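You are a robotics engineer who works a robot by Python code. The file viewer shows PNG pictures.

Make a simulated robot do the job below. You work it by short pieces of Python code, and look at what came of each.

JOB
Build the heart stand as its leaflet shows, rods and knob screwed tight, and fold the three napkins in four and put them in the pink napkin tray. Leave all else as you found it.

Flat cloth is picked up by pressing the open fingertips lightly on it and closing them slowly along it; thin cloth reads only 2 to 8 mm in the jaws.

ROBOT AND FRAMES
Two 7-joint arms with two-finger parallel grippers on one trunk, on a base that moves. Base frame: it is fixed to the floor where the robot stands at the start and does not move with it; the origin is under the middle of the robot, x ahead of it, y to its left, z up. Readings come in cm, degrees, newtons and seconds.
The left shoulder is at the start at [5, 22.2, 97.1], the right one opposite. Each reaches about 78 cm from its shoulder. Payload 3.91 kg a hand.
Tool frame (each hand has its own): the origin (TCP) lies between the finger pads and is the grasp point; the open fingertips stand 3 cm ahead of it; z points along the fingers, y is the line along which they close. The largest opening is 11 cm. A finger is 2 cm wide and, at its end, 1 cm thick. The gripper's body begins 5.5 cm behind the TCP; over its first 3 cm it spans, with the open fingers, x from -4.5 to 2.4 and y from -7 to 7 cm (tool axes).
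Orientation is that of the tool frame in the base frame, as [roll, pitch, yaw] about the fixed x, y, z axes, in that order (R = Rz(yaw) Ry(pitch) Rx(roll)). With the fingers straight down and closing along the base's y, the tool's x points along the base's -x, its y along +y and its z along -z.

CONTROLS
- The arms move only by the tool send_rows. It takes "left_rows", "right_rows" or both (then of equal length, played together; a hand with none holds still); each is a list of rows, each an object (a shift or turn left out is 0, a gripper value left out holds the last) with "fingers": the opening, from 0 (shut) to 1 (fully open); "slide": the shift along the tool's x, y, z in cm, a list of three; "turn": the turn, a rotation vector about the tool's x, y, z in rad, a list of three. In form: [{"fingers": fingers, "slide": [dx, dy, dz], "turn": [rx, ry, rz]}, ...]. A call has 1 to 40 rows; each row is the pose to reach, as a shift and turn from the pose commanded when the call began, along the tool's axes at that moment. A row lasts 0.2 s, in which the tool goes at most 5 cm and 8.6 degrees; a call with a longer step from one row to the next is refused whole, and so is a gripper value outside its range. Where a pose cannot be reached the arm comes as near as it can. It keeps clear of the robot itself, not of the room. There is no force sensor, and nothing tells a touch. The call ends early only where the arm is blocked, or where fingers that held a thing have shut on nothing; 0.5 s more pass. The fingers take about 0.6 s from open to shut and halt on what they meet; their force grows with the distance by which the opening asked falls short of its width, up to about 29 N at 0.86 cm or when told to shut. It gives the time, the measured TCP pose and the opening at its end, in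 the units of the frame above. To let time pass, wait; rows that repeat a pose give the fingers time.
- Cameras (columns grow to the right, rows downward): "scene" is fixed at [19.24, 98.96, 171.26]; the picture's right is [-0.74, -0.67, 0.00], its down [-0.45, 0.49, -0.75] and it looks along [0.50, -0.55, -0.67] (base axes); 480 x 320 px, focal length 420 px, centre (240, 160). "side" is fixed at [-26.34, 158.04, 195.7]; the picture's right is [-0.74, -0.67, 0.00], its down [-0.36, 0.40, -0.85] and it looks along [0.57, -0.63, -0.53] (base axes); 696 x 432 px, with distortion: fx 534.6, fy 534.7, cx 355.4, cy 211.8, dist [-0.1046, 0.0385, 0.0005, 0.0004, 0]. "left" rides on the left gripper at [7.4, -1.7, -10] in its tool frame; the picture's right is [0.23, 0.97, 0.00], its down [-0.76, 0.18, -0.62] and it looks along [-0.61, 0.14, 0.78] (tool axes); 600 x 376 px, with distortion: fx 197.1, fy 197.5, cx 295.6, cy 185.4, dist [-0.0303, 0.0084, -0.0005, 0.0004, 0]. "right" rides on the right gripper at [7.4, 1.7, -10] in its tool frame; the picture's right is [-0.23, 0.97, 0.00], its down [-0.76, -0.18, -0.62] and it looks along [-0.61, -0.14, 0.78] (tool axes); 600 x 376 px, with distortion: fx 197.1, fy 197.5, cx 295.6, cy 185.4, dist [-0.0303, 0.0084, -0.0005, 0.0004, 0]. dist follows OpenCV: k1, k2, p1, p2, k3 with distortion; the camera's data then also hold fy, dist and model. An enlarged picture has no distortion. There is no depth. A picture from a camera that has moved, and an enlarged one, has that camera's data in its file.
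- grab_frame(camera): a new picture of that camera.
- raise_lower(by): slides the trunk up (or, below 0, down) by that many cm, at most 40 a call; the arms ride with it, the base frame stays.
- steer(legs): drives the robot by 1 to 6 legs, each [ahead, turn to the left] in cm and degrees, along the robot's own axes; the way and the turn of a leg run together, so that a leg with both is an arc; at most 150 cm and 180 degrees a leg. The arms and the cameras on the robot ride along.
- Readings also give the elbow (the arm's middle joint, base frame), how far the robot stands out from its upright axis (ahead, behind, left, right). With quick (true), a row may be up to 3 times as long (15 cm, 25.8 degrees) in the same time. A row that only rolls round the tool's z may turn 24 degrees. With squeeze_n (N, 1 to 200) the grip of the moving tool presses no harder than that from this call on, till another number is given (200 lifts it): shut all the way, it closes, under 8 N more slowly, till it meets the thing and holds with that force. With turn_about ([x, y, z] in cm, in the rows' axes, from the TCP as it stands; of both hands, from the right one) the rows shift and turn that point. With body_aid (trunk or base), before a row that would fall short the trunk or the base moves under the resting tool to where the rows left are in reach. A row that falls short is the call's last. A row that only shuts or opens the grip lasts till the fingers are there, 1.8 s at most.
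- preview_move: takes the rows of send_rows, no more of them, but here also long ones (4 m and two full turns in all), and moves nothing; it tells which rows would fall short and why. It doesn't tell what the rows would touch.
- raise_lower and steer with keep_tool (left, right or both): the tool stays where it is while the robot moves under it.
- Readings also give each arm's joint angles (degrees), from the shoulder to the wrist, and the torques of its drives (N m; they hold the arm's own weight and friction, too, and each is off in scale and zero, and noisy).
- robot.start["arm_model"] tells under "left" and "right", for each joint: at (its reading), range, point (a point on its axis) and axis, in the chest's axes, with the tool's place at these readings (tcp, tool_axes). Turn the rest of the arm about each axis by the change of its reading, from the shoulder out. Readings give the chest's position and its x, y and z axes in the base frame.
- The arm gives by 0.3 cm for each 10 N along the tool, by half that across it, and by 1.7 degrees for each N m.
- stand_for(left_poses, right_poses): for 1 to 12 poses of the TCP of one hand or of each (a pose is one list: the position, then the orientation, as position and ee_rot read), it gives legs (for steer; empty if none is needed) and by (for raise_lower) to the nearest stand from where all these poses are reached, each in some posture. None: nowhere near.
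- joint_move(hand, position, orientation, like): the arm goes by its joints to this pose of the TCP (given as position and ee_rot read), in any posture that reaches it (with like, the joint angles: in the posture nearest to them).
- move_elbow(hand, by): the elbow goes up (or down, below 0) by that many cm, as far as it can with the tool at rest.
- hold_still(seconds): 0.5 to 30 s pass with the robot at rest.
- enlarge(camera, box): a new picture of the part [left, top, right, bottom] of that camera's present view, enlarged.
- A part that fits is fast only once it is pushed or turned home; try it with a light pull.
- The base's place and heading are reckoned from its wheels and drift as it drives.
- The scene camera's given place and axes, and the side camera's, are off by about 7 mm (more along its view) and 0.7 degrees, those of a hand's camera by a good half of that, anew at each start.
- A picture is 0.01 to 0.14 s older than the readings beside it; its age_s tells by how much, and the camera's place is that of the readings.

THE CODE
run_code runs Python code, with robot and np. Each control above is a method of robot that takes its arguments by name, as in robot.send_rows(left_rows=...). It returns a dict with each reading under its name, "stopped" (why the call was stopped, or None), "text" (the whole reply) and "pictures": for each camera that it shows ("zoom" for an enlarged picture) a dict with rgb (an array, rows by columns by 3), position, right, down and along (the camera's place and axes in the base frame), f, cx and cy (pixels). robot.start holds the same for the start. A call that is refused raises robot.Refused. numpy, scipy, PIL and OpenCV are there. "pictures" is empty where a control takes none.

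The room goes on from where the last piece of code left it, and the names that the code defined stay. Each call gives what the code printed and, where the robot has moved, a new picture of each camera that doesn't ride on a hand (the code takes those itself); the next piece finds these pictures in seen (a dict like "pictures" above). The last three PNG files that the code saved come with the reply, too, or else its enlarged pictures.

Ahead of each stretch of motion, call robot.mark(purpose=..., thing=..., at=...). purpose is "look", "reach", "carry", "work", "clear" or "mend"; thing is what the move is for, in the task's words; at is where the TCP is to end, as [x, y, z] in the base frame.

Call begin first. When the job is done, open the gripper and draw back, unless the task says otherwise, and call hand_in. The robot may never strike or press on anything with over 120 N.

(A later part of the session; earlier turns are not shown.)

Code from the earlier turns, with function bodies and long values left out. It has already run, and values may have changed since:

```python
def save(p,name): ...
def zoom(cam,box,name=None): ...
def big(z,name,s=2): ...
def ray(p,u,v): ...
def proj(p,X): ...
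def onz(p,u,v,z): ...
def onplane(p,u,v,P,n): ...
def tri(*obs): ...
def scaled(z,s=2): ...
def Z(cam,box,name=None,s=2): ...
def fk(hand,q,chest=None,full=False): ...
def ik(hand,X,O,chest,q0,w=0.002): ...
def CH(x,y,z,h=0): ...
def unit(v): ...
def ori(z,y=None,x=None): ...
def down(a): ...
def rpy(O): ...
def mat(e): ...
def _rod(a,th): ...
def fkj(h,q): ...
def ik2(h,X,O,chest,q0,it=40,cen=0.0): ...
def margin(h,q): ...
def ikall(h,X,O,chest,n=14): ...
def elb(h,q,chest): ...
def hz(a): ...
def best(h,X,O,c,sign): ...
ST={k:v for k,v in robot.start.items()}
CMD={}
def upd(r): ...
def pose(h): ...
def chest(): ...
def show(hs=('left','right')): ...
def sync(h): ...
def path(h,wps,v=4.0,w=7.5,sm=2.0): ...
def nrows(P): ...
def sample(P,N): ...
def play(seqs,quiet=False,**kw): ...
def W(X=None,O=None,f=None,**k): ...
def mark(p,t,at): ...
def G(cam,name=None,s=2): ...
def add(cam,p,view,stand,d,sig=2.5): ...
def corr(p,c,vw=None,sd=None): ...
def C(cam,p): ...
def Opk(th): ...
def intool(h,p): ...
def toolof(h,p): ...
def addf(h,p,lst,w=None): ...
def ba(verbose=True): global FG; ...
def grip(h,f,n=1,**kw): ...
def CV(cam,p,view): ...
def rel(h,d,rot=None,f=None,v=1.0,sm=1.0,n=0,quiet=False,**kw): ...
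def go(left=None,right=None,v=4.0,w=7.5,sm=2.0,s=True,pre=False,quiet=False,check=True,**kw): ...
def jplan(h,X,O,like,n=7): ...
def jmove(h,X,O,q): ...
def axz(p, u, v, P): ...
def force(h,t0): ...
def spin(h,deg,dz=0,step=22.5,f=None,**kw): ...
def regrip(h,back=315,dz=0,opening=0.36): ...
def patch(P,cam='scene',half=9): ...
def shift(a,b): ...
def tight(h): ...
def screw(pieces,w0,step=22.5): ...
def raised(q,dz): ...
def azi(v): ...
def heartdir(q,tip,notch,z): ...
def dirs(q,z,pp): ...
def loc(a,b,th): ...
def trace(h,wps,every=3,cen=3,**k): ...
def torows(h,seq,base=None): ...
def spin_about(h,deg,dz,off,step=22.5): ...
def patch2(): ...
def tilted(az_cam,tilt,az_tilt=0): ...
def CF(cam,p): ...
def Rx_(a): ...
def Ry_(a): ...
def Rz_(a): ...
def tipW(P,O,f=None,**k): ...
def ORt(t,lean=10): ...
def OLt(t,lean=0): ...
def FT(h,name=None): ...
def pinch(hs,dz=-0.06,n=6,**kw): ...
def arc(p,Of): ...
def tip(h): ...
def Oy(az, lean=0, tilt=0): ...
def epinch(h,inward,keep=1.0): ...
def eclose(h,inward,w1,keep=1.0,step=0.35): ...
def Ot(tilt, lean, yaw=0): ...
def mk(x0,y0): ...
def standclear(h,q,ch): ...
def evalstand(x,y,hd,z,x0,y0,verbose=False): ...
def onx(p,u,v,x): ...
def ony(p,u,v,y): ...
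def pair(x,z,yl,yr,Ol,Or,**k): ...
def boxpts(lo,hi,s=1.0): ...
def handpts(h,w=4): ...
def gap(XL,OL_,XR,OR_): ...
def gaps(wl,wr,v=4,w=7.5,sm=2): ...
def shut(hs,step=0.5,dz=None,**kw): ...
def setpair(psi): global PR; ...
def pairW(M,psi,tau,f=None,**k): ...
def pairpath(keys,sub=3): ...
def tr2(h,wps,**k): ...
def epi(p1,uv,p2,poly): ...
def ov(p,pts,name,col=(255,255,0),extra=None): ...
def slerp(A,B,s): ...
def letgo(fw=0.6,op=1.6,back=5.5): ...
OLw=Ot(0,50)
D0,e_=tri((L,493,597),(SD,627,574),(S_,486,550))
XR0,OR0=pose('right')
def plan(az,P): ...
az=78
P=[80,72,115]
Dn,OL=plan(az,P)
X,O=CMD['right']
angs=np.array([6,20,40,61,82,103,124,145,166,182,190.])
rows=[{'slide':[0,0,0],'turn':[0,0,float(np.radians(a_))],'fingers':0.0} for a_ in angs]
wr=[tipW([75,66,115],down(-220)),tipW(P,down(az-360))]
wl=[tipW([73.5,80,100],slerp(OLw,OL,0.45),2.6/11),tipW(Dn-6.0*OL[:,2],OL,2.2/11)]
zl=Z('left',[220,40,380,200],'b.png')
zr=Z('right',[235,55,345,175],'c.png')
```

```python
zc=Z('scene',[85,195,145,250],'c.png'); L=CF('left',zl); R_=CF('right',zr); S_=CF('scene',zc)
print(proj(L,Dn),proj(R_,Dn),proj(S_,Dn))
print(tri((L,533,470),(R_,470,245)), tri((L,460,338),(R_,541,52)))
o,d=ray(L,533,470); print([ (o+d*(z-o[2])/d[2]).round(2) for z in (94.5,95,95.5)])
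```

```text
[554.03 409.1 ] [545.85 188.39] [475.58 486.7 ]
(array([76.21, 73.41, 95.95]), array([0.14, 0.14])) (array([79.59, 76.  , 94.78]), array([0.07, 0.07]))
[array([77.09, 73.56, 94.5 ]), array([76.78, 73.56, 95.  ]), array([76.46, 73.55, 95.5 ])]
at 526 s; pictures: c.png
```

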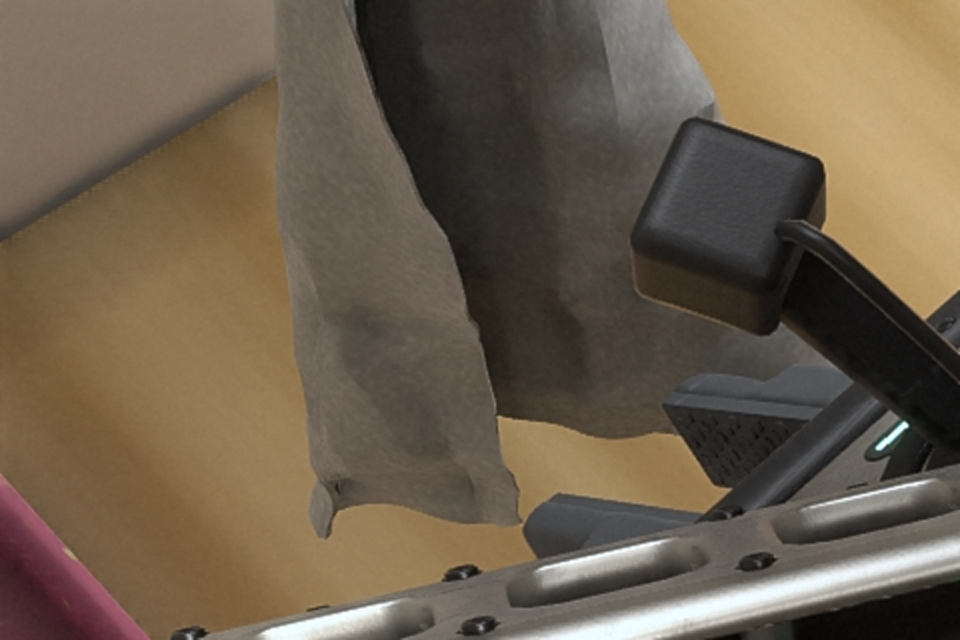

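```python
D1,e_=tri((L,533,470),(S_,520,523)); print(D1,e_, tri((L,460,338),(S_,325,537)))
for uv in [(548,420),(590,335),(600,280),(630,150)]: print('AD',uv,epi(L,uv,S_,[(520,523),(517,480),(503,462),(497,405),(478,330),(450,245),(420,190),(360,40)]))
for uv in [(520,430),(505,375),(485,335)]: print('DC',uv,epi(L,uv,S_,[(520,523),(440,518),(390,503),(340,505)]))
for uv in [(612,390),(635,440),(660,512)]: print('BC',uv,epi(L,uv,S_,[(497,415),(560,422),(620,438),(680,433)]))
```

```text
[76.5  73.58 95.58] [0.08 0.08] (array([79.93, 75.98, 94.46]), array([0.05, 0.05]))
AD (548, 420) (array([76.48, 73.53, 97.26]), np.float64(0.0), array([509., 469.]))
AD (590, 335) (array([76.7 , 73.24, 99.56]), np.float64(0.0), array([490., 377.]))
AD (600, 280) (array([ 76.32,  73.35, 101.17]), np.float64(0.0), array([479., 335.]))
AD (630, 150) (array([ 76.07,  73.45, 103.59]), np.float64(0.01), array([455., 260.]))
DC (520, 430) (array([77.34, 74.05, 95.44]), np.float64(0.01), array([479., 520.]))
DC (505, 375) (array([78.7 , 74.7 , 95.23]), np.float64(0.01), array([411., 509.]))
DC (485, 335) (array([79.34, 75.35, 95.46]), np.float64(0.0), array([361., 504.]))
BC (612, 390) (array([78.4 , 72.44, 96.22]), np.float64(0.01), array([508., 416.]))
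BC (635, 440) (array([77.62, 71.7 , 95.94]), np.float64(0.01), array([566., 424.]))
BC (660, 512) (array([75.9, 70.9, 96.3]), np.float64(0.01), array([651., 435.]))
at 526 s; pictures: none, as the robot has not moved
```

```python
O2=Rz_(20+90)@Ot(0,58); u_=np.array([np.cos(np.radians(26)),np.sin(np.radians(26)),0]); n_=np.array([-u_[1],u_[0],0])
T=D1+1.9*u_+0.2*n_; T[2]=95.8; print(T,O2[:,2])
wl=[tipW(T-3.6*O2[:,2]+0.1*n_,Rz_(-5)@O2,2.1/11),tipW(T,O2,2.1/11,v=1.2)]
trace('left',wl,every=1); print(gap(wl[-1]['X'],O2,*pose('right')))
go(left=wl,sm=0.5,v=2)
zl=Z('left',[240,70,360,200],'b.png'); zc=Z('scene',[85,195,145,250],'c.png')
```

```text
[78.12 74.59 95.8 ] [ 0.8   0.29 -0.53]
1 [71.21 72.7  99.73] [  93.    1. -100.  120. -142.  112.  118.] 0.0 [ 66.  97. 115.]
2 [72.06 72.86 99.45] [  95.   -0. -102.  116. -139.  111.  121.] 0.0 [ 66.  96. 116.]
3 [73.16 73.09 98.98] [  97.   -2. -104.  113. -136.  109.  125.] 0.0 [ 66.  95. 117.]
4 [74.09 73.32 98.44] [  99.   -3. -107.  110. -134.  107.  126.] 0.0 [ 65.  95. 118.]
5 [74.94 73.53 97.89] [ 100.   -3. -109.  108. -132.  105.  128.] 0.0 [ 65.  95. 118.]
6 [75.5  73.67 97.53] [ 101.   -4. -110.  107. -131.  104.  129.] 0.0 [ 65.  94. 119.]
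7 [75.73 73.72 97.39] [ 102.   -4. -111.  106. -130.  103.  130.] 0.0 [ 65.  94. 119.]
5.00736722180663
left [75.66, 73.77, 97.33] [180.0, -58.0, 20.1] w 2.07 q [96.2, -2.5, -107.5, 106.3, -135.5, 106.8, 125.7] tq [11.63, 0.94, 4.54, -2.22, -0.67, 0.75, -0.02] elb [65.6, 95.1, 116.6]
t 527.4 stopped None base [32.07, 74.83, 2.7] chest [32.02, 74.41, 113.97]
left err [-0.07  0.05 -0.06] [-0.  -0.   0.1]
at 528 s; pictures: scene, side, b.png, c.png
```

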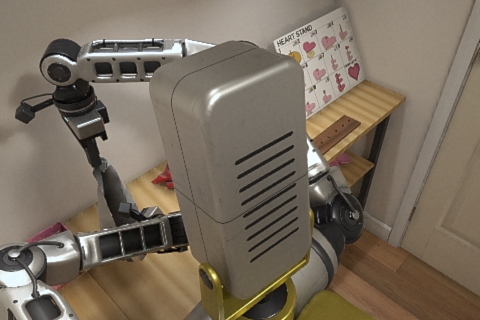

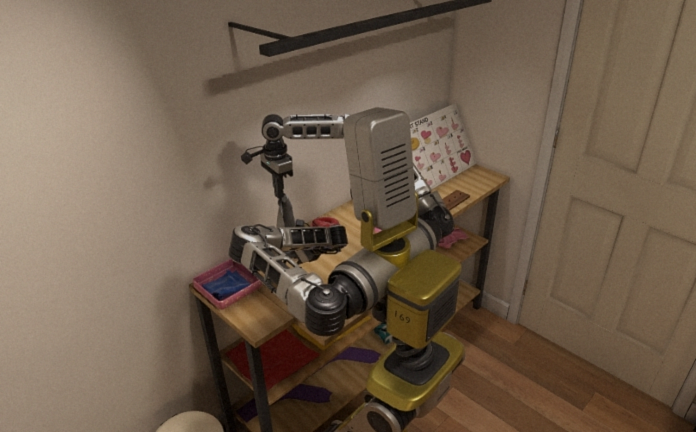

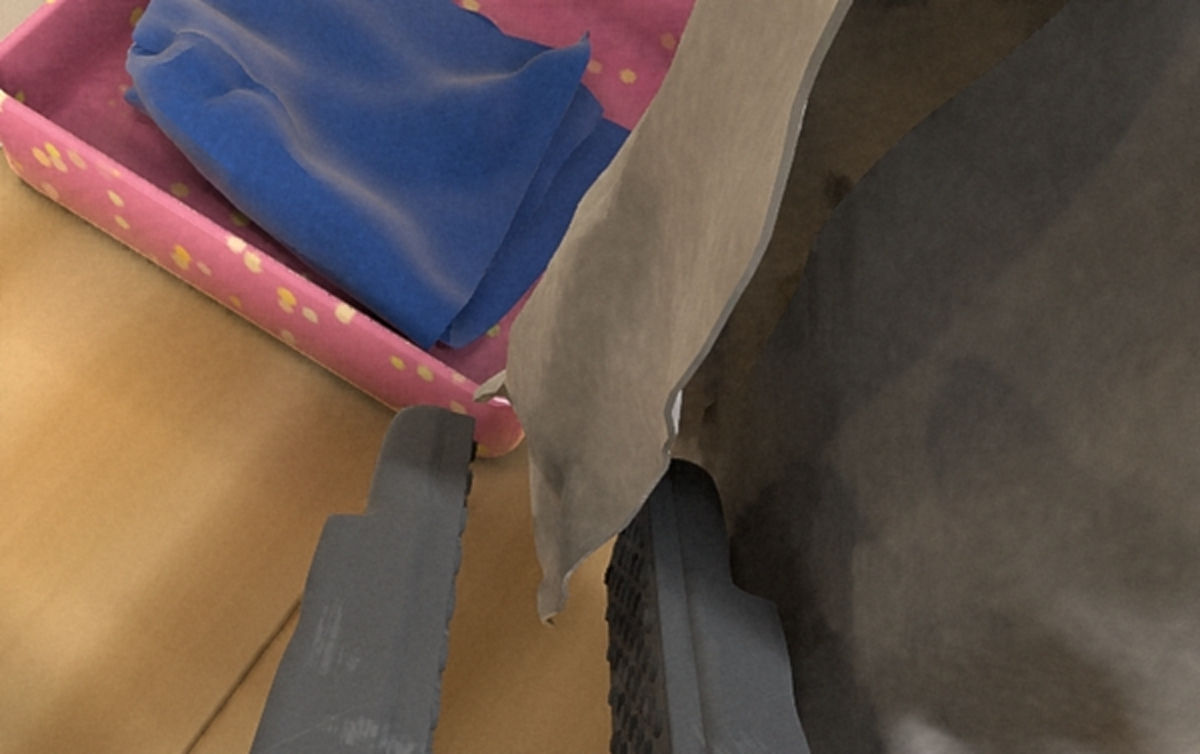

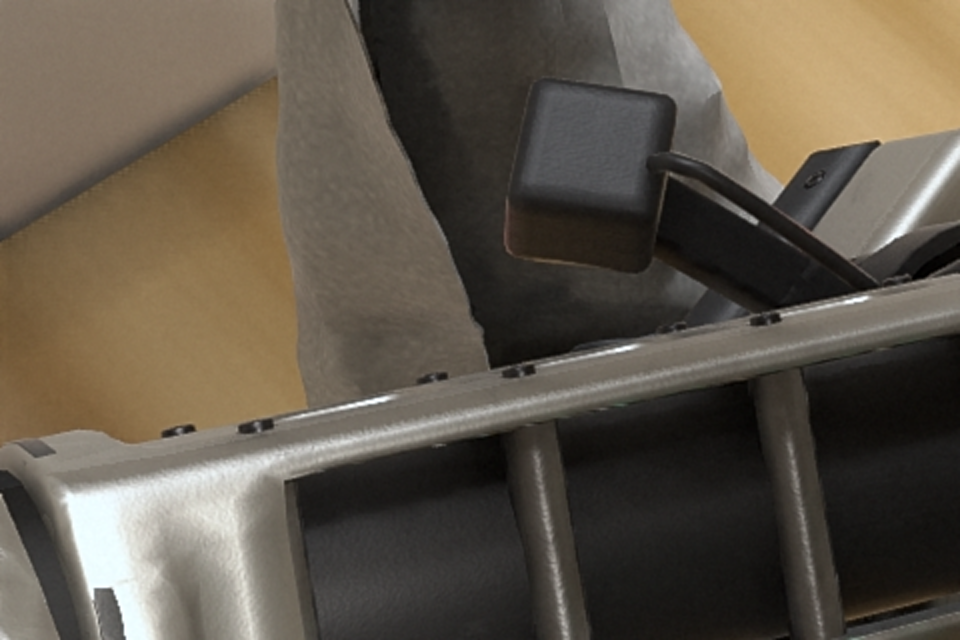

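```python
shut(['left'],step=0.8); sync('left'); sync('right')
tl,tr_=tip('left'),tip('right'); print(tl,tr_)
wl=[];wr=[]
for s_,R_pos,azl,el,rad,lean,yl_,azr in [(0.25,[78,68,114],150,-62,18.3,55,82,103),(0.5,[73,63,112],125,-42,17.8,48,55,129),(0.75,[67.5,59,109],105,-24,17.6,38,27,155),(1,[63,56.5,107],90,-6.3,18.0,25,0,180)]:
    d=rad*np.array([np.cos(np.radians(el))*np.cos(np.radians(azl)),np.cos(np.radians(el))*np.sin(np.radians(azl)),np.sin(np.radians(el))])
    wr.append(tipW(R_pos,Ry_(12*s_)@down(azr),n=4.2)); wl.append(tipW(np.array(R_pos)+d,Rz_(yl_)@Ot(-6*s_,lean),n=4.2))
go(left=wl,right=wr,pre=True,v=3); gaps(wl,wr,v=3); tr2('right',wr); trace('left',wl,every=3)
```

```text
{'left': 0.18} 529.1 None
[78.03 74.6  95.74] [ 80.    72.01 115.06]
19 rows: left hand would fall short: row 9, 10 (row 9: joint 4 at its end (1 is at the shoulder); short by 0.4 cm and 1.0 degrees; another posture of the arm reaches the last pose; with body_aid the robot looks for a place from which the rows are in reach)
gaps [np.float64(5.2), np.float64(5.6), np.float64(6.5), np.float64(7.7), np.float64(9.0), np.float64(10.1), np.float64(11.4), np.float64(11.6), np.float64(10.6), np.float64(9.8), np.float64(8.6), np.float64(8.2), np.float64(8.8), np.float64(9.4), np.float64(8.5), np.float64(7.8), np.float64(7.4), np.float64(7.3), np.float64(7.2)]
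right stand clearance 19.5 end q [ 127.   53. -102.  119.  129.  -99.   69.] 0.0
1 [75.15 73.66 97.48] [ 102.   -4. -111.  108. -131.  102.  129.] 0.0 [ 65.  95. 119.]
4 [70.35 72.99 98.9 ] [ 108.    1. -111.  125. -134.   94.  128.] 0.0 [ 64.  97. 123.]
7 [ 66.29  73.72 100.6 ] [ 113.   12. -110.  139. -137.   80.  118.] 0.0 [ 63. 103. 125.]
10 [ 63.6   75.3  102.33] [ 118.   28. -108.  144. -131.   59.   96.] 1.0 [ 60. 111. 126.]
13 [ 62.85  76.06 103.84] [ 125.   37. -112.  140. -100.   38.   53.] 0.0 [ 56. 114. 127.]
16 [ 62.99  75.94 106.07] [ 122.   36. -104.  127.  -65.   48.    6.] 0.0 [ 57. 114. 127.]
19 [ 63.28  75.66 107.73] [118.  31. -98. 117. -55.  62. -11.] 0.0 [ 59. 112. 126.]
at 529 s; pictures: scene, side
```

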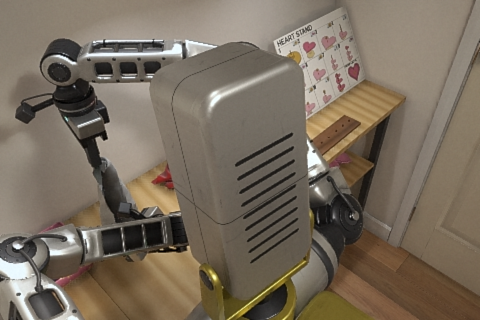

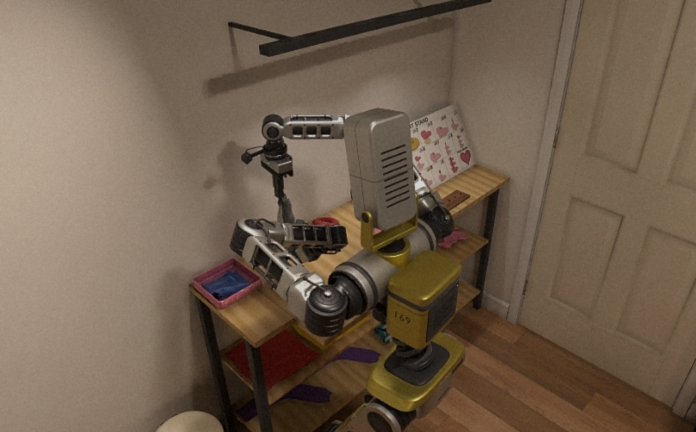

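```python
wl=[];wr=[]
for s_,R_pos,azl,el,rad,lean,yl_,azr in [(0.25,[80,68,114],150,-62,18.3,53,82,103),(0.5,[78,63,112],125,-42,17.8,46,55,129),(0.75,[71.5,59,109],105,-24,17.6,36,27,155),(1,[64,56.5,107],90,-6.3,18.0,25,0,180)]:
    d=rad*np.array([np.cos(np.radians(el))*np.cos(np.radians(azl)),np.cos(np.radians(el))*np.sin(np.radians(azl)),np.sin(np.radians(el))])
    wr.append(tipW(R_pos,Ry_(12*s_)@down(azr),n=4.4)); wl.append(tipW(np.array(R_pos)+d,Rz_(yl_)@Ot(-6*s_,lean),n=4.4))
gaps(wl,wr,v=3); mark('work','white napkin, spread',wr[-1]['X'])
go(left=wl,right=wr,v=3)
zc=Z('scene',[90,170,230,320],'c.png'); zr=Z('right',[200,40,480,240],'b.png'); zs=Z('side',[260,170,400,320],'a.png')
```

```text
gaps [np.float64(5.2), np.float64(5.5), np.float64(6.1), np.float64(7.1), np.float64(8.3), np.float64(9.3), np.float64(10.5), np.float64(11.5), np.float64(10.5), np.float64(9.8), np.float64(8.8), np.float64(7.8), np.float64(7.9), np.float64(8.7), np.float64(8.8), np.float64(8.0), np.float64(7.5), np.float64(7.2), np.float64(7.2), np.float64(7.2)]
left [64.37, 75.72, 107.8] [173.3, -24.9, -87.4] w 0.18 q [117.0, 31.1, -97.1, 115.1, -54.8, 63.6, -12.9] tq [11.71, 0.97, 4.19, -3.78, 0.06, -0.42, -0.08] elb [58.9, 111.7, 125.7]
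right [64.6, 56.54, 109.93] [-179.9, -11.9, -180.0] w 0.15 q [130.9, 51.3, -108.3, 117.1, 129.4, -97.0, 65.9] tq [7.08, -3.55, 4.92, -2.62, 0.25, -0.33, 0.03] elb [54.8, 31.2, 126.6]
t 533.6 stopped None base [32.07, 74.83, 2.7] chest [32.03, 74.39, 113.89]
left err [0.09 0.06 0.07] [-0.05  0.07 -0.23]
right err [-0.02  0.04 -0.  ] [-0.1  -0.1   0.02]
at 535 s; pictures: scene, side, c.png, b.png, a.png
```

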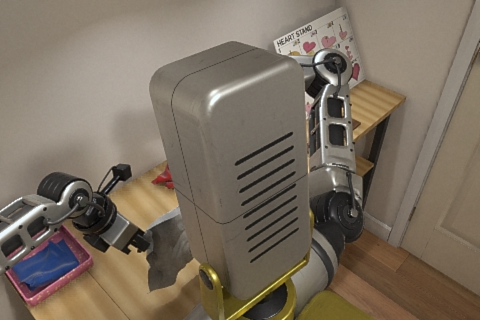

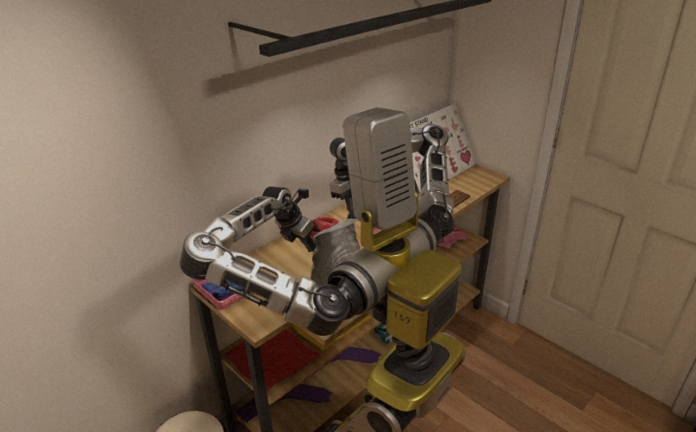

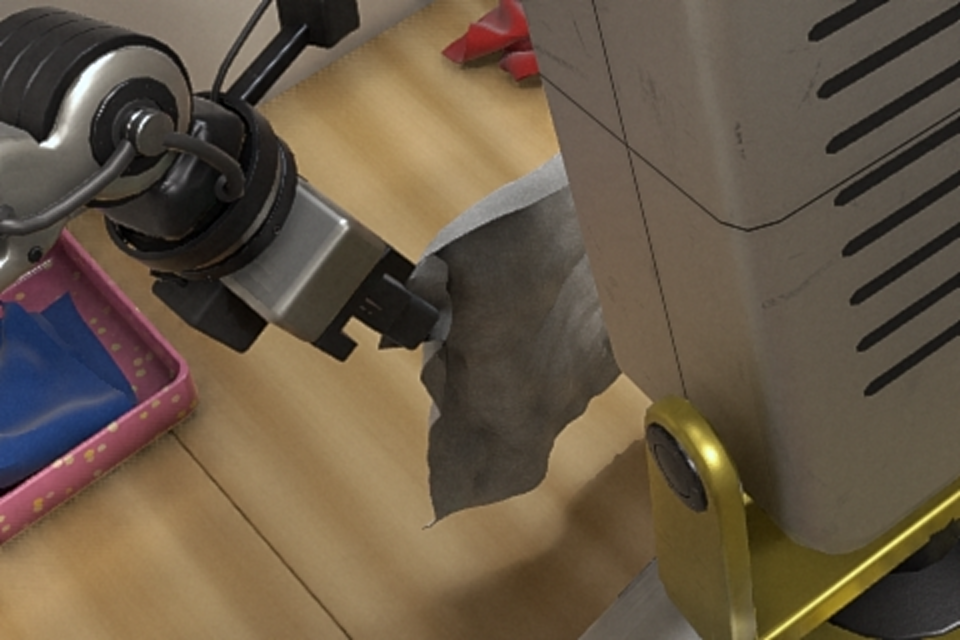

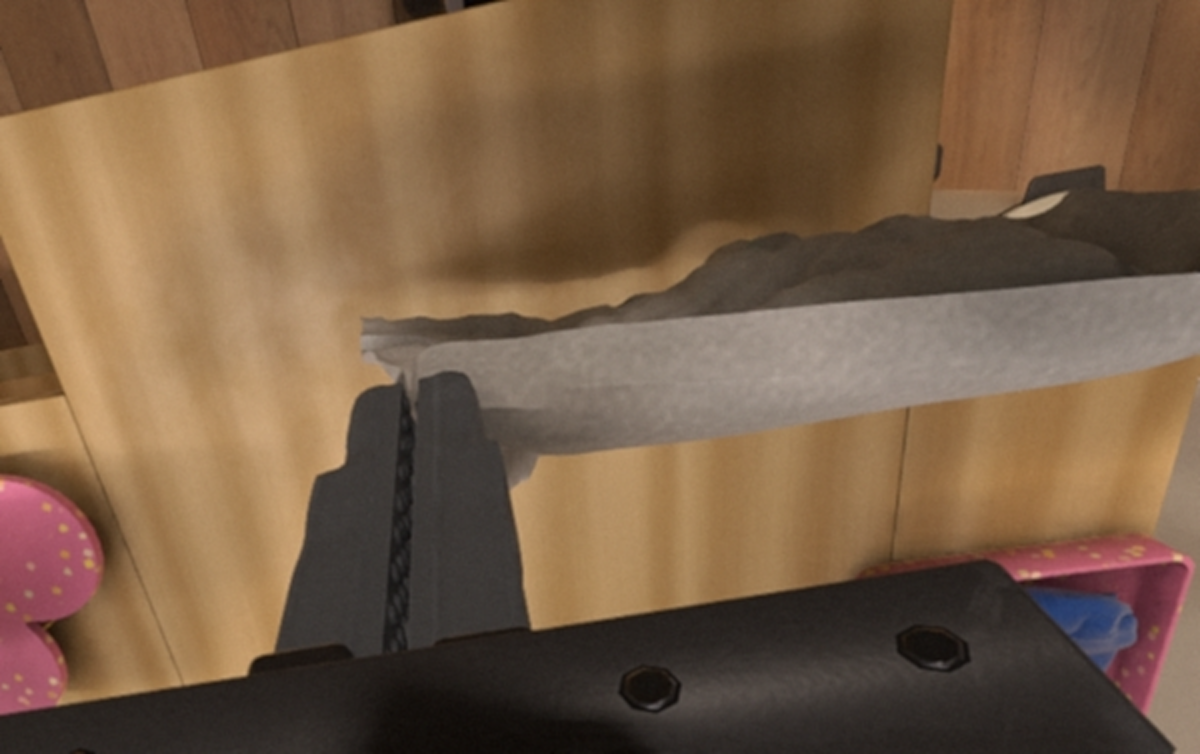

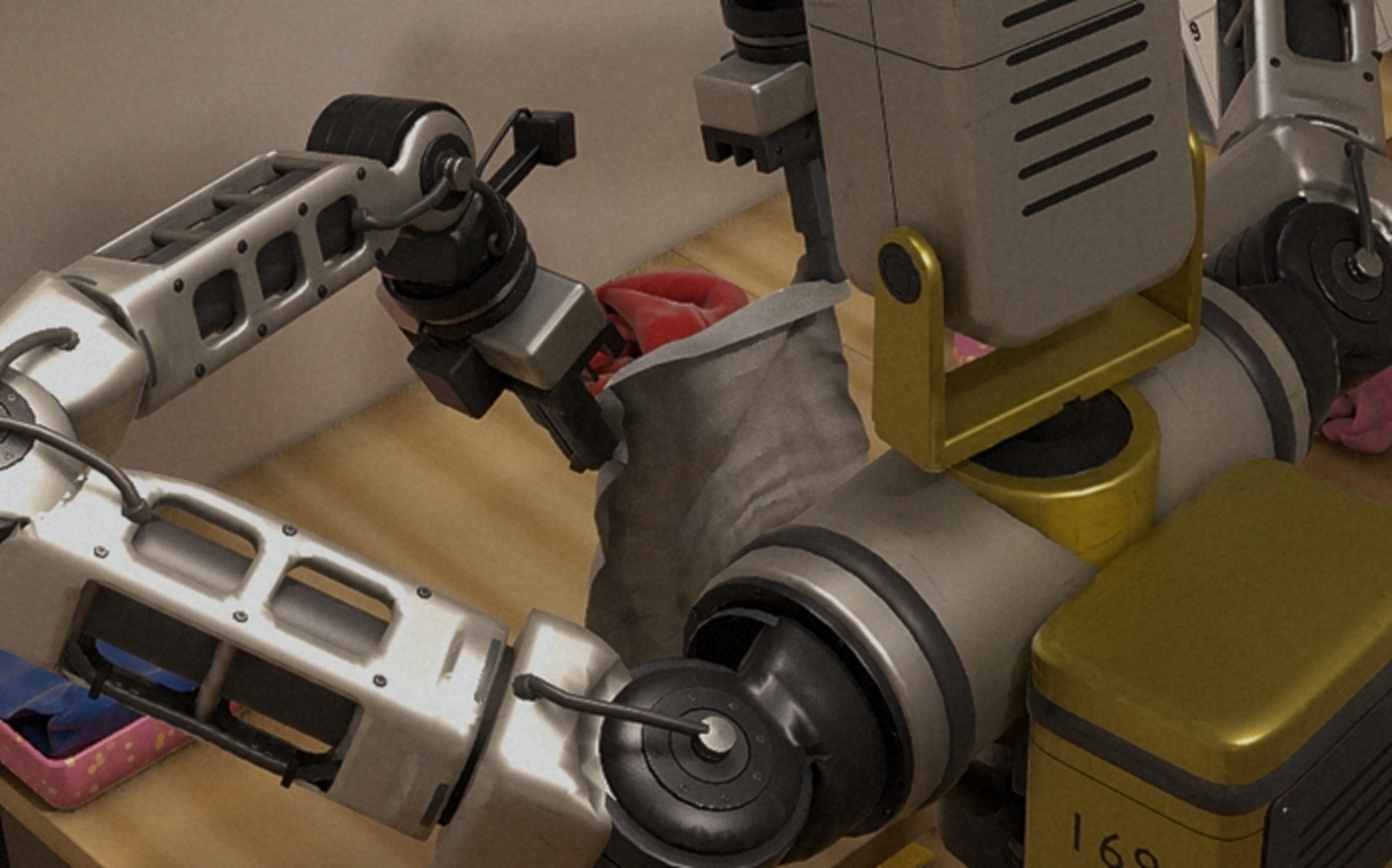

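```python
zl=Z('left',[170,0,450,220],'b.png'); zr=Z('right',[250,20,600,240],'a.png'); zc=Z('scene',[130,200,200,300],'c.png')
```

```text
at 535 s; pictures: b.png, a.png, c.png
```

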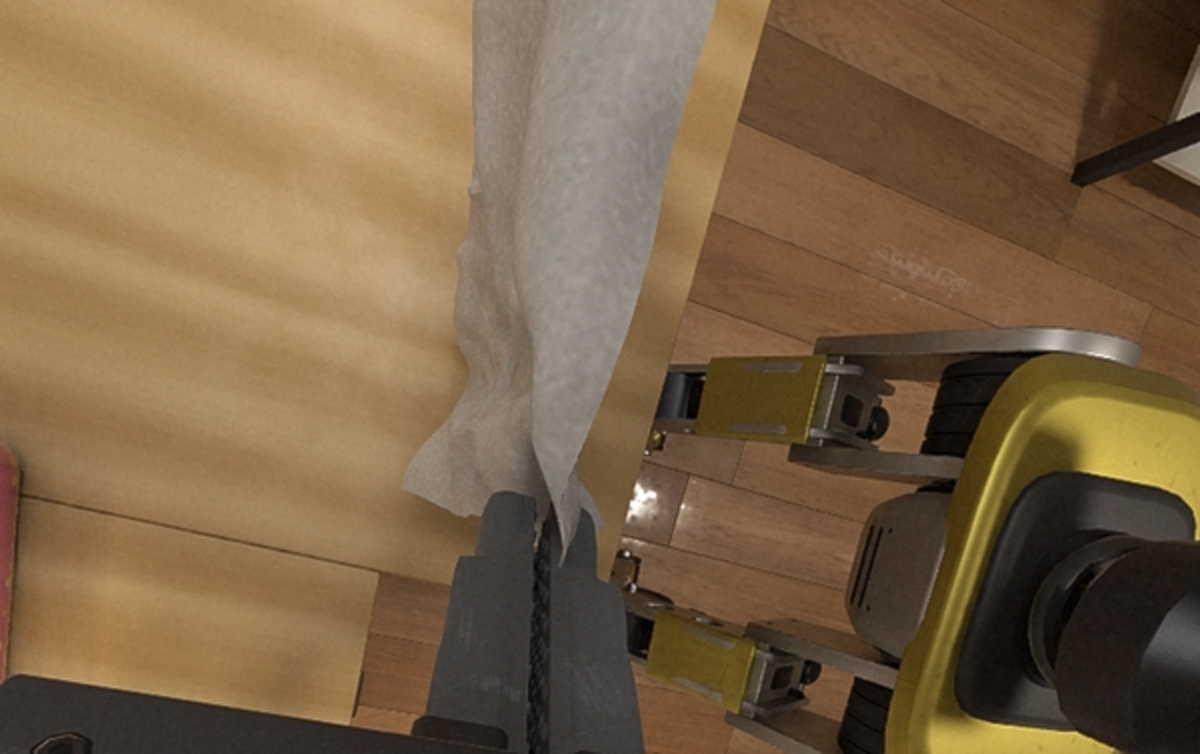

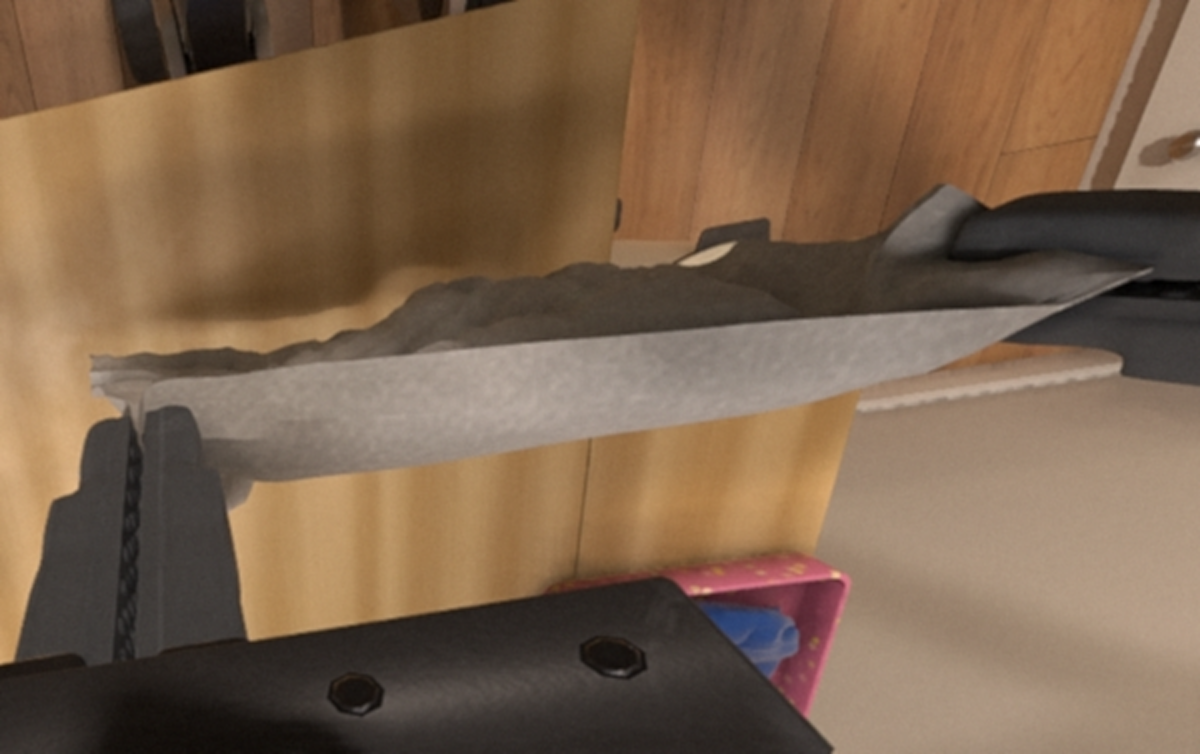

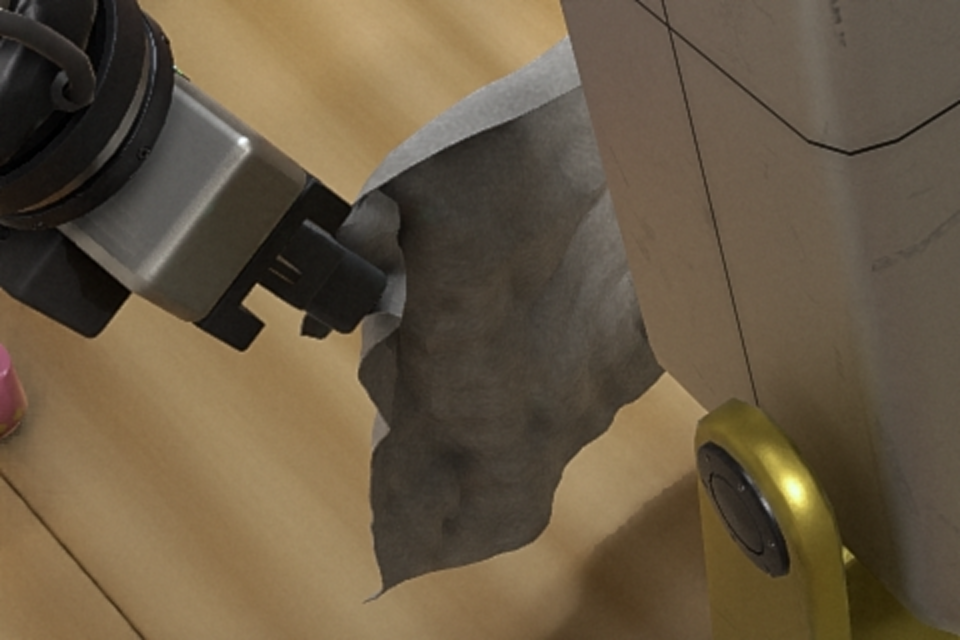

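```python
wl=[tipW([62.5,75.6,104.3],Ot(-8,0))]; wr=[tipW([62.5,55.8,106.2],Ry_(12)@down(180))]
gaps(wl,wr); go(left=wl,right=wr,v=1.5,w=5,s=False)
zl=Z('left',[170,0,450,220],'b.png'); zr=Z('right',[250,20,600,240],'a.png'); zc=Z('scene',[120,220,200,320],'c.png')
```

```text
gaps [np.float64(6.9), np.float64(6.0), np.float64(4.8), np.float64(3.7), np.float64(3.0), np.float64(2.8)]
left [62.9, 75.5, 107.28] [172.1, -0.2, -90.0] w 0.18 q [124.1, 14.6, -101.2, 106.1, -50.5, 81.0, -8.8] tq [11.46, 3.32, 3.58, -3.75, 0.0, 0.99, -0.06] elb [60.1, 103.6, 130.0]
right [63.12, 55.85, 109.14] [179.9, -11.9, 179.9] w 0.15 q [132.2, 54.1, -109.6, 121.3, 129.3, -95.8, 67.0] tq [7.35, -4.03, 4.79, -1.85, 0.08, -0.84, -0.03] elb [53.8, 30.2, 126.2]
t 537.4 stopped None base [32.07, 74.83, 2.7] chest [32.04, 74.39, 113.92]
left err [-0.02 -0.1   0.01] [-0.2 -0.1  0. ]
right err [-0.    0.05  0.01] [ 0.1  -0.1  -0.12]
at 538 s; pictures: scene, side, b.png, a.png, c.png
```

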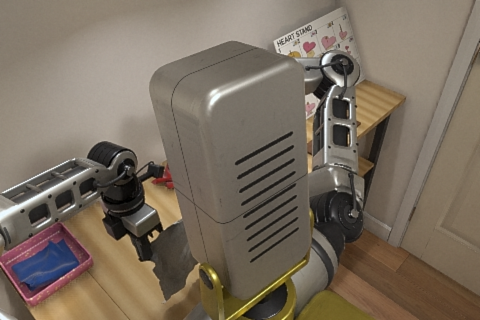

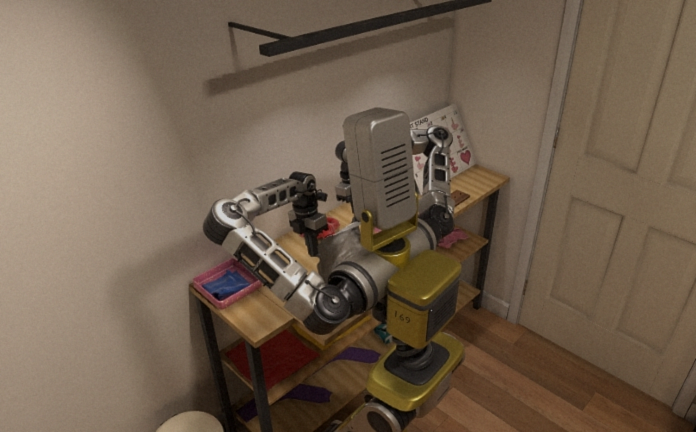

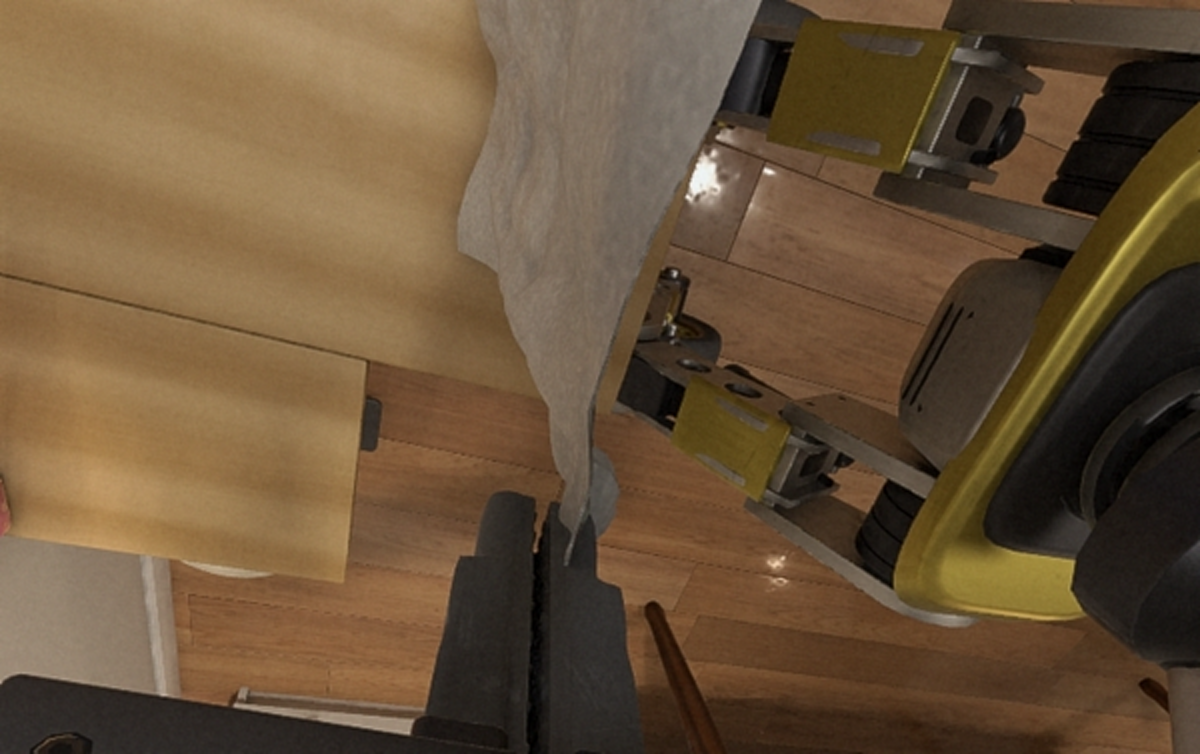

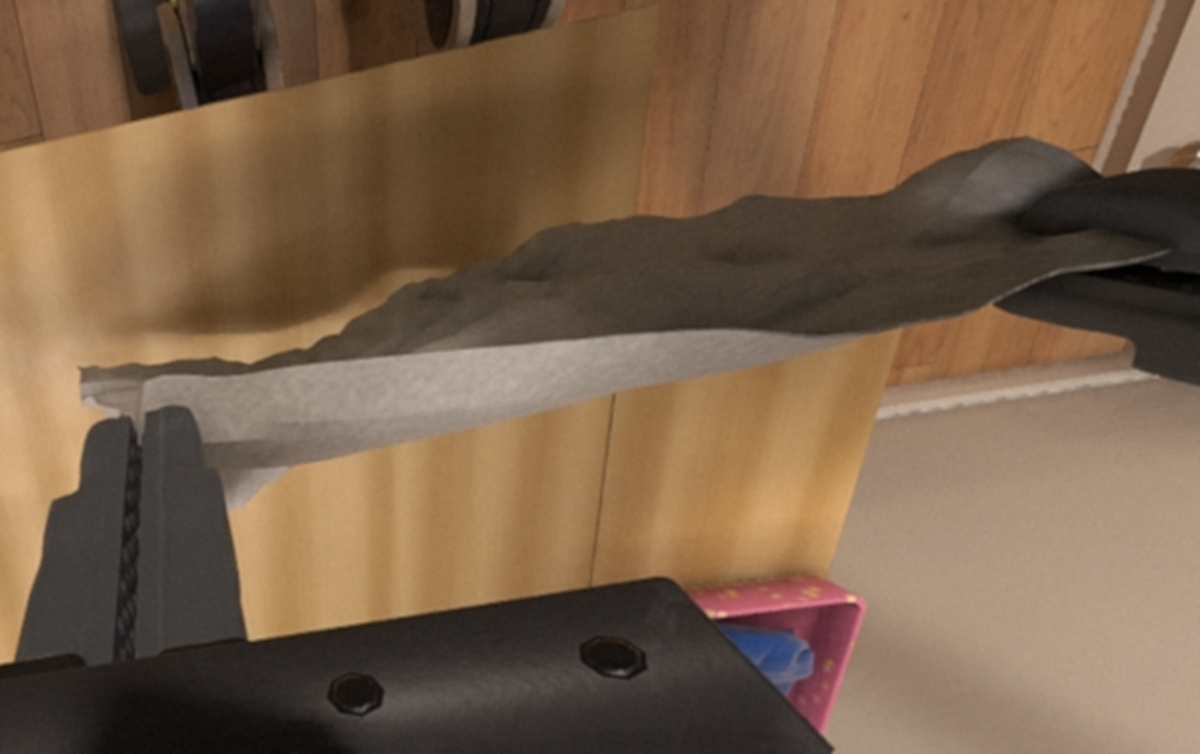

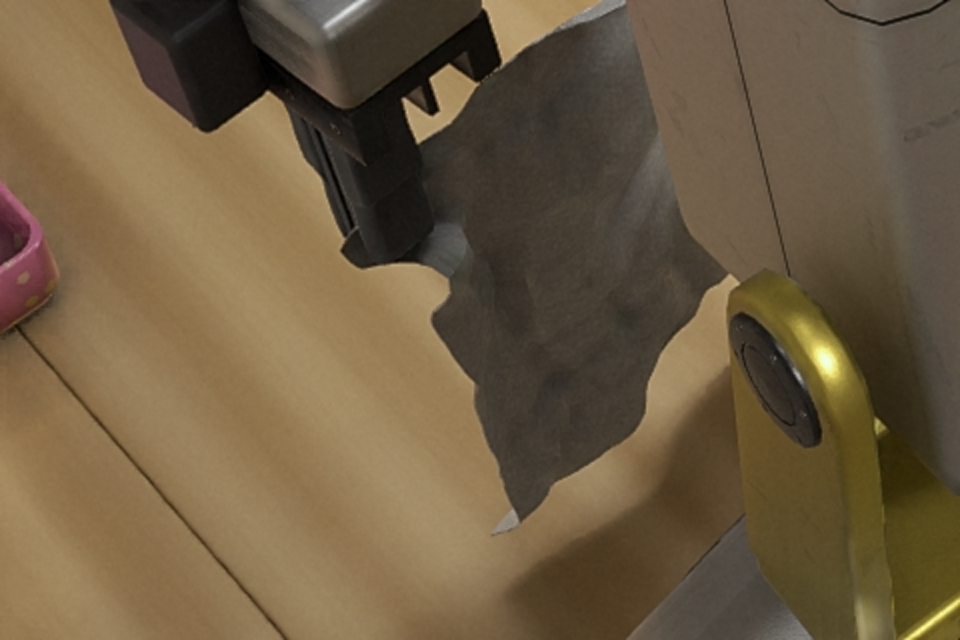

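```python
L,R_,S_=CF('left',zl),CF('right',zr),CF('scene',zc)
print('apex',tri((L,567,565),(R_,1170,252))); print(tip('left'),tip('right'))
print('C?',tri((L,458,250),(S_,492,534)),tri((L,458,250),(S_,433,318)))
for uv in [(343,250),(430,270),(450,290),(433,318),(475,385),(490,470),(492,534),(550,487),(640,425),(665,345),(728,274),(420,145),(480,85),(600,5)]: print(uv,onx(S_,*uv,63).round(1),onx(S_,*uv,65).round(1))
a=Z('left',[265,110,345,180],'a.png'); b=Z('side',[295,228,335,268],'b.png'); c=Z('right',[470,30,600,140],'c.png')
```

```text
apex (array([ 62.39,  74.31, 107.08]), array([0.01, 0.01]))
[ 62.49  75.49 104.31] [ 62.5   55.86 106.2 ]
C? (array([63.89, 73.68, 83.58]), array([0.04, 0.04])) (array([64.97, 72.39, 94.6 ]), array([0.83, 0.83]))
(343, 250) [ 63.   76.6 104.6] [ 65.   75.6 101.7]
(430, 270) [ 63.   74.  100.9] [65.  73.  97.8]
(450, 290) [63.  73.5 99.2] [65.  72.5 96.1]
(433, 318) [63.  74.3 98.6] [65.  73.3 95.4]
(475, 385) [63.  73.5 93.8] [65.  72.4 90.4]
(490, 470) [63.  73.7 88.8] [65.  72.6 85.2]
(492, 534) [63.  74.2 85.3] [65.  73.1 81.5]
(550, 487) [63.  71.6 85.1] [65.  70.4 81.3]
(640, 425) [63.  67.5 84.1] [65.  66.1 80.3]
(665, 345) [63.  65.8 87.4] [65.  64.5 83.7]
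(728, 274) [63.  62.7 88.3] [65.  61.1 84.7]
(420, 145) [ 63.   73.3 106.5] [ 65.   72.3 103.6]
(480, 85) [ 63.   71.  107.1] [ 65.   69.8 104.3]
(600, 5) [ 63.   66.3 106.6] [ 65.   64.9 103.8]
at 538 s; pictures: a.png, b.png, c.png
```

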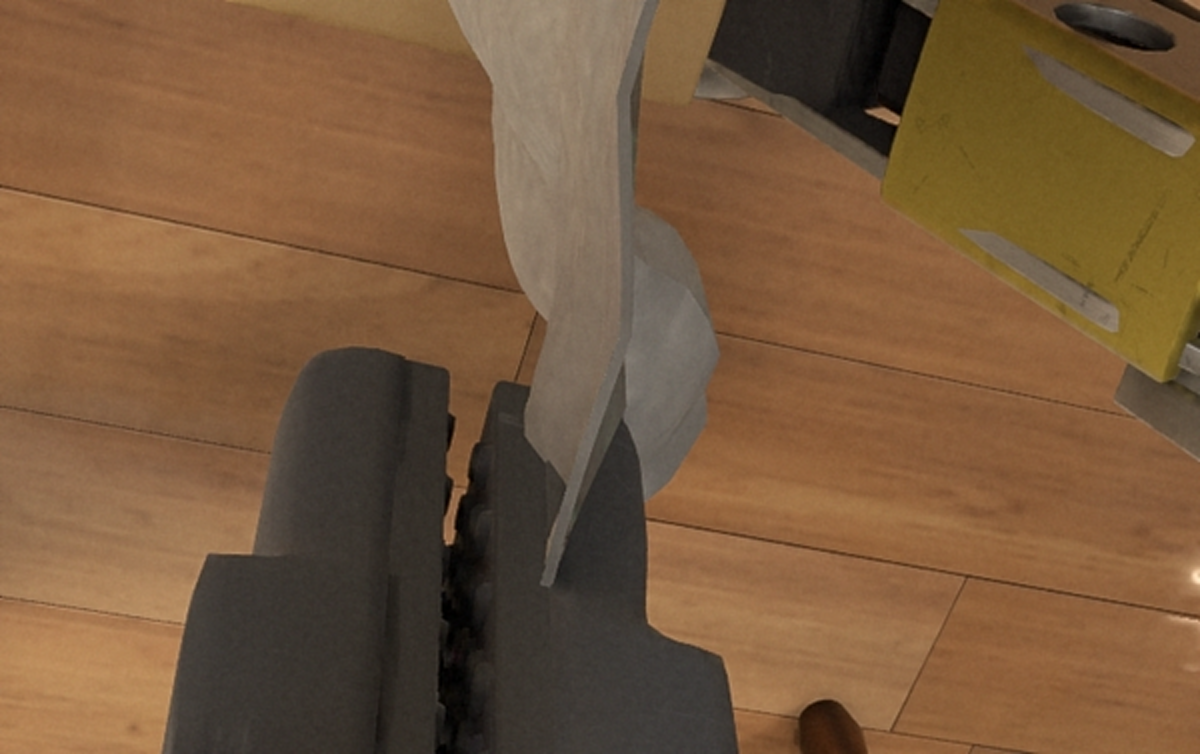

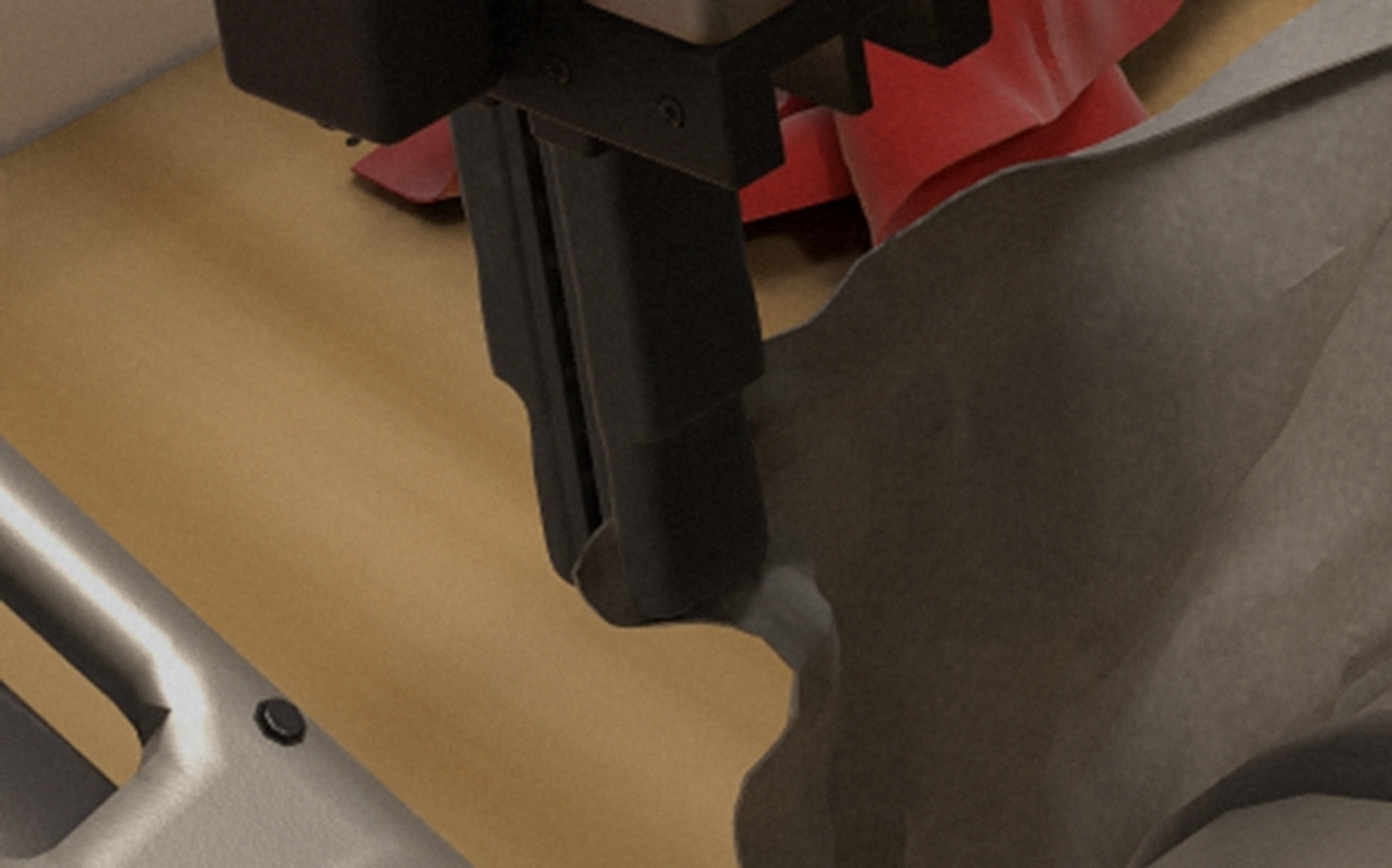

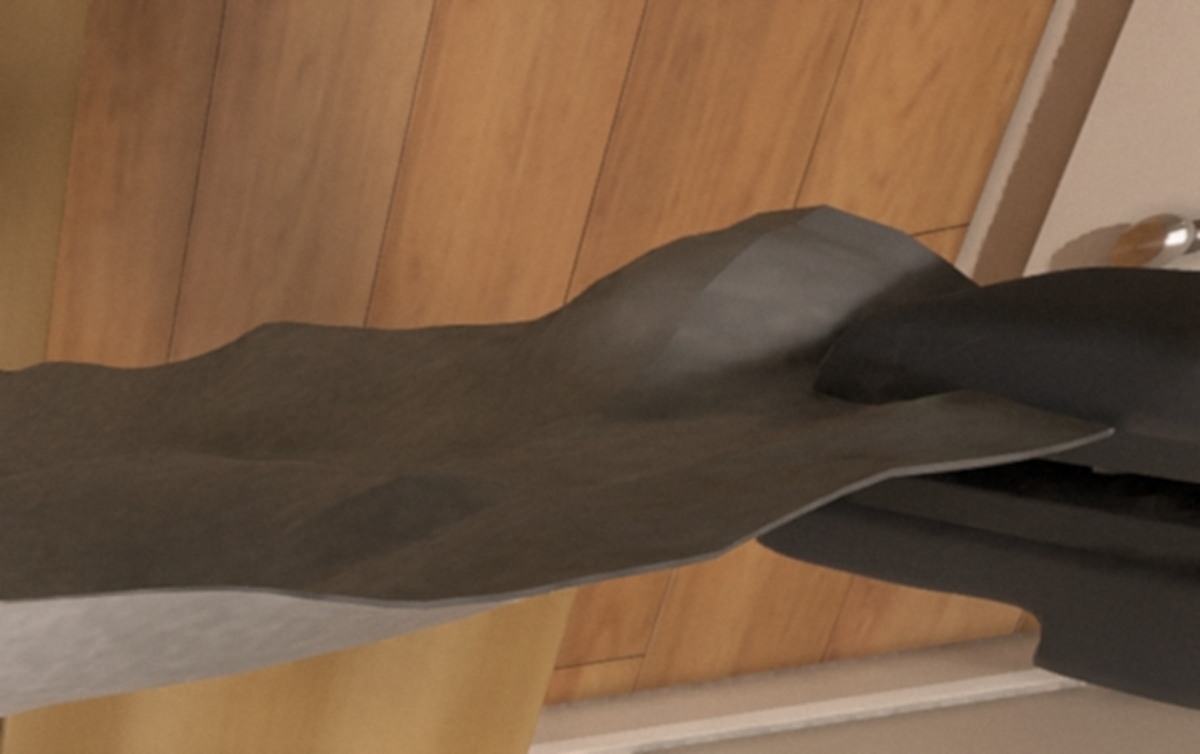

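```python
print([onz(R_,80,368,z).round(1) for z in (82,83,84)])
yl,yr=76.6,57.3
P=[(58.3,102.3,-8),(60.3,99.8,-8),(67,94.2,-4),(73.5,88.4,0)]
wl=[tipW([x,yl,z],Ot(t,0)) for x,z,t in P]; wr=[tipW([x,yr,z+1.9],Ry_(12+t*0+(-t-8)*0.5)@down(180)) for x,z,t in P]
gaps(wl,wr,v=2); tr2('right',wr); mark('work','white napkin, first fold',wr[-1]['X'])
go(left=wl,right=wr,v=2,s=False)
zl=Z('left',[220,20,480,220],'b.png'); zr=Z('right',[150,0,520,230],'a.png'); zc=Z('scene',[100,220,220,320],'c.png')
```

```text
[array([63.9, 50.1, 82. ]), array([63.7, 50.3, 83. ]), array([63.6, 50.5, 84. ])]
gaps [np.float64(2.7), np.float64(2.6), np.float64(2.5), np.float64(2.4), np.float64(2.4), np.float64(2.3), np.float64(2.3), np.float64(2.3), np.float64(2.3), np.float64(2.3), np.float64(2.3), np.float64(2.3), np.float64(2.3), np.float64(2.3), np.float64(2.3)]
right stand clearance 13.0 end q [ 106.   44. -114.  105.  105.  -79.   59.] 0.0
left [73.52, 76.71, 91.35] [179.7, 0.4, -89.8] w 0.18 q [107.7, 9.1, -118.1, 93.7, -72.3, 65.4, -16.5] tq [14.04, 1.88, 3.58, -2.9, -0.21, 0.46, -0.05] elb [64.3, 101.3, 122.0]
right [73.96, 57.24, 93.2] [-179.8, -8.3, 179.9] w 0.15 q [109.9, 42.7, -119.6, 104.8, 107.9, -75.9, 57.5] tq [10.76, -2.2, 5.17, -0.81, -0.16, -0.47, -0.03] elb [61.1, 34.7, 120.8]
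t 541.6 stopped None base [32.07, 74.83, 2.7] chest [32.05, 74.4, 113.93]
left err [ 0.02  0.11 -0.05] [0.4 0.3 0.2]
right err [ 0.04 -0.06 -0.07] [-0.2   0.3  -0.07]
at 542 s; pictures: scene, side, b.png, a.png, c.png
```

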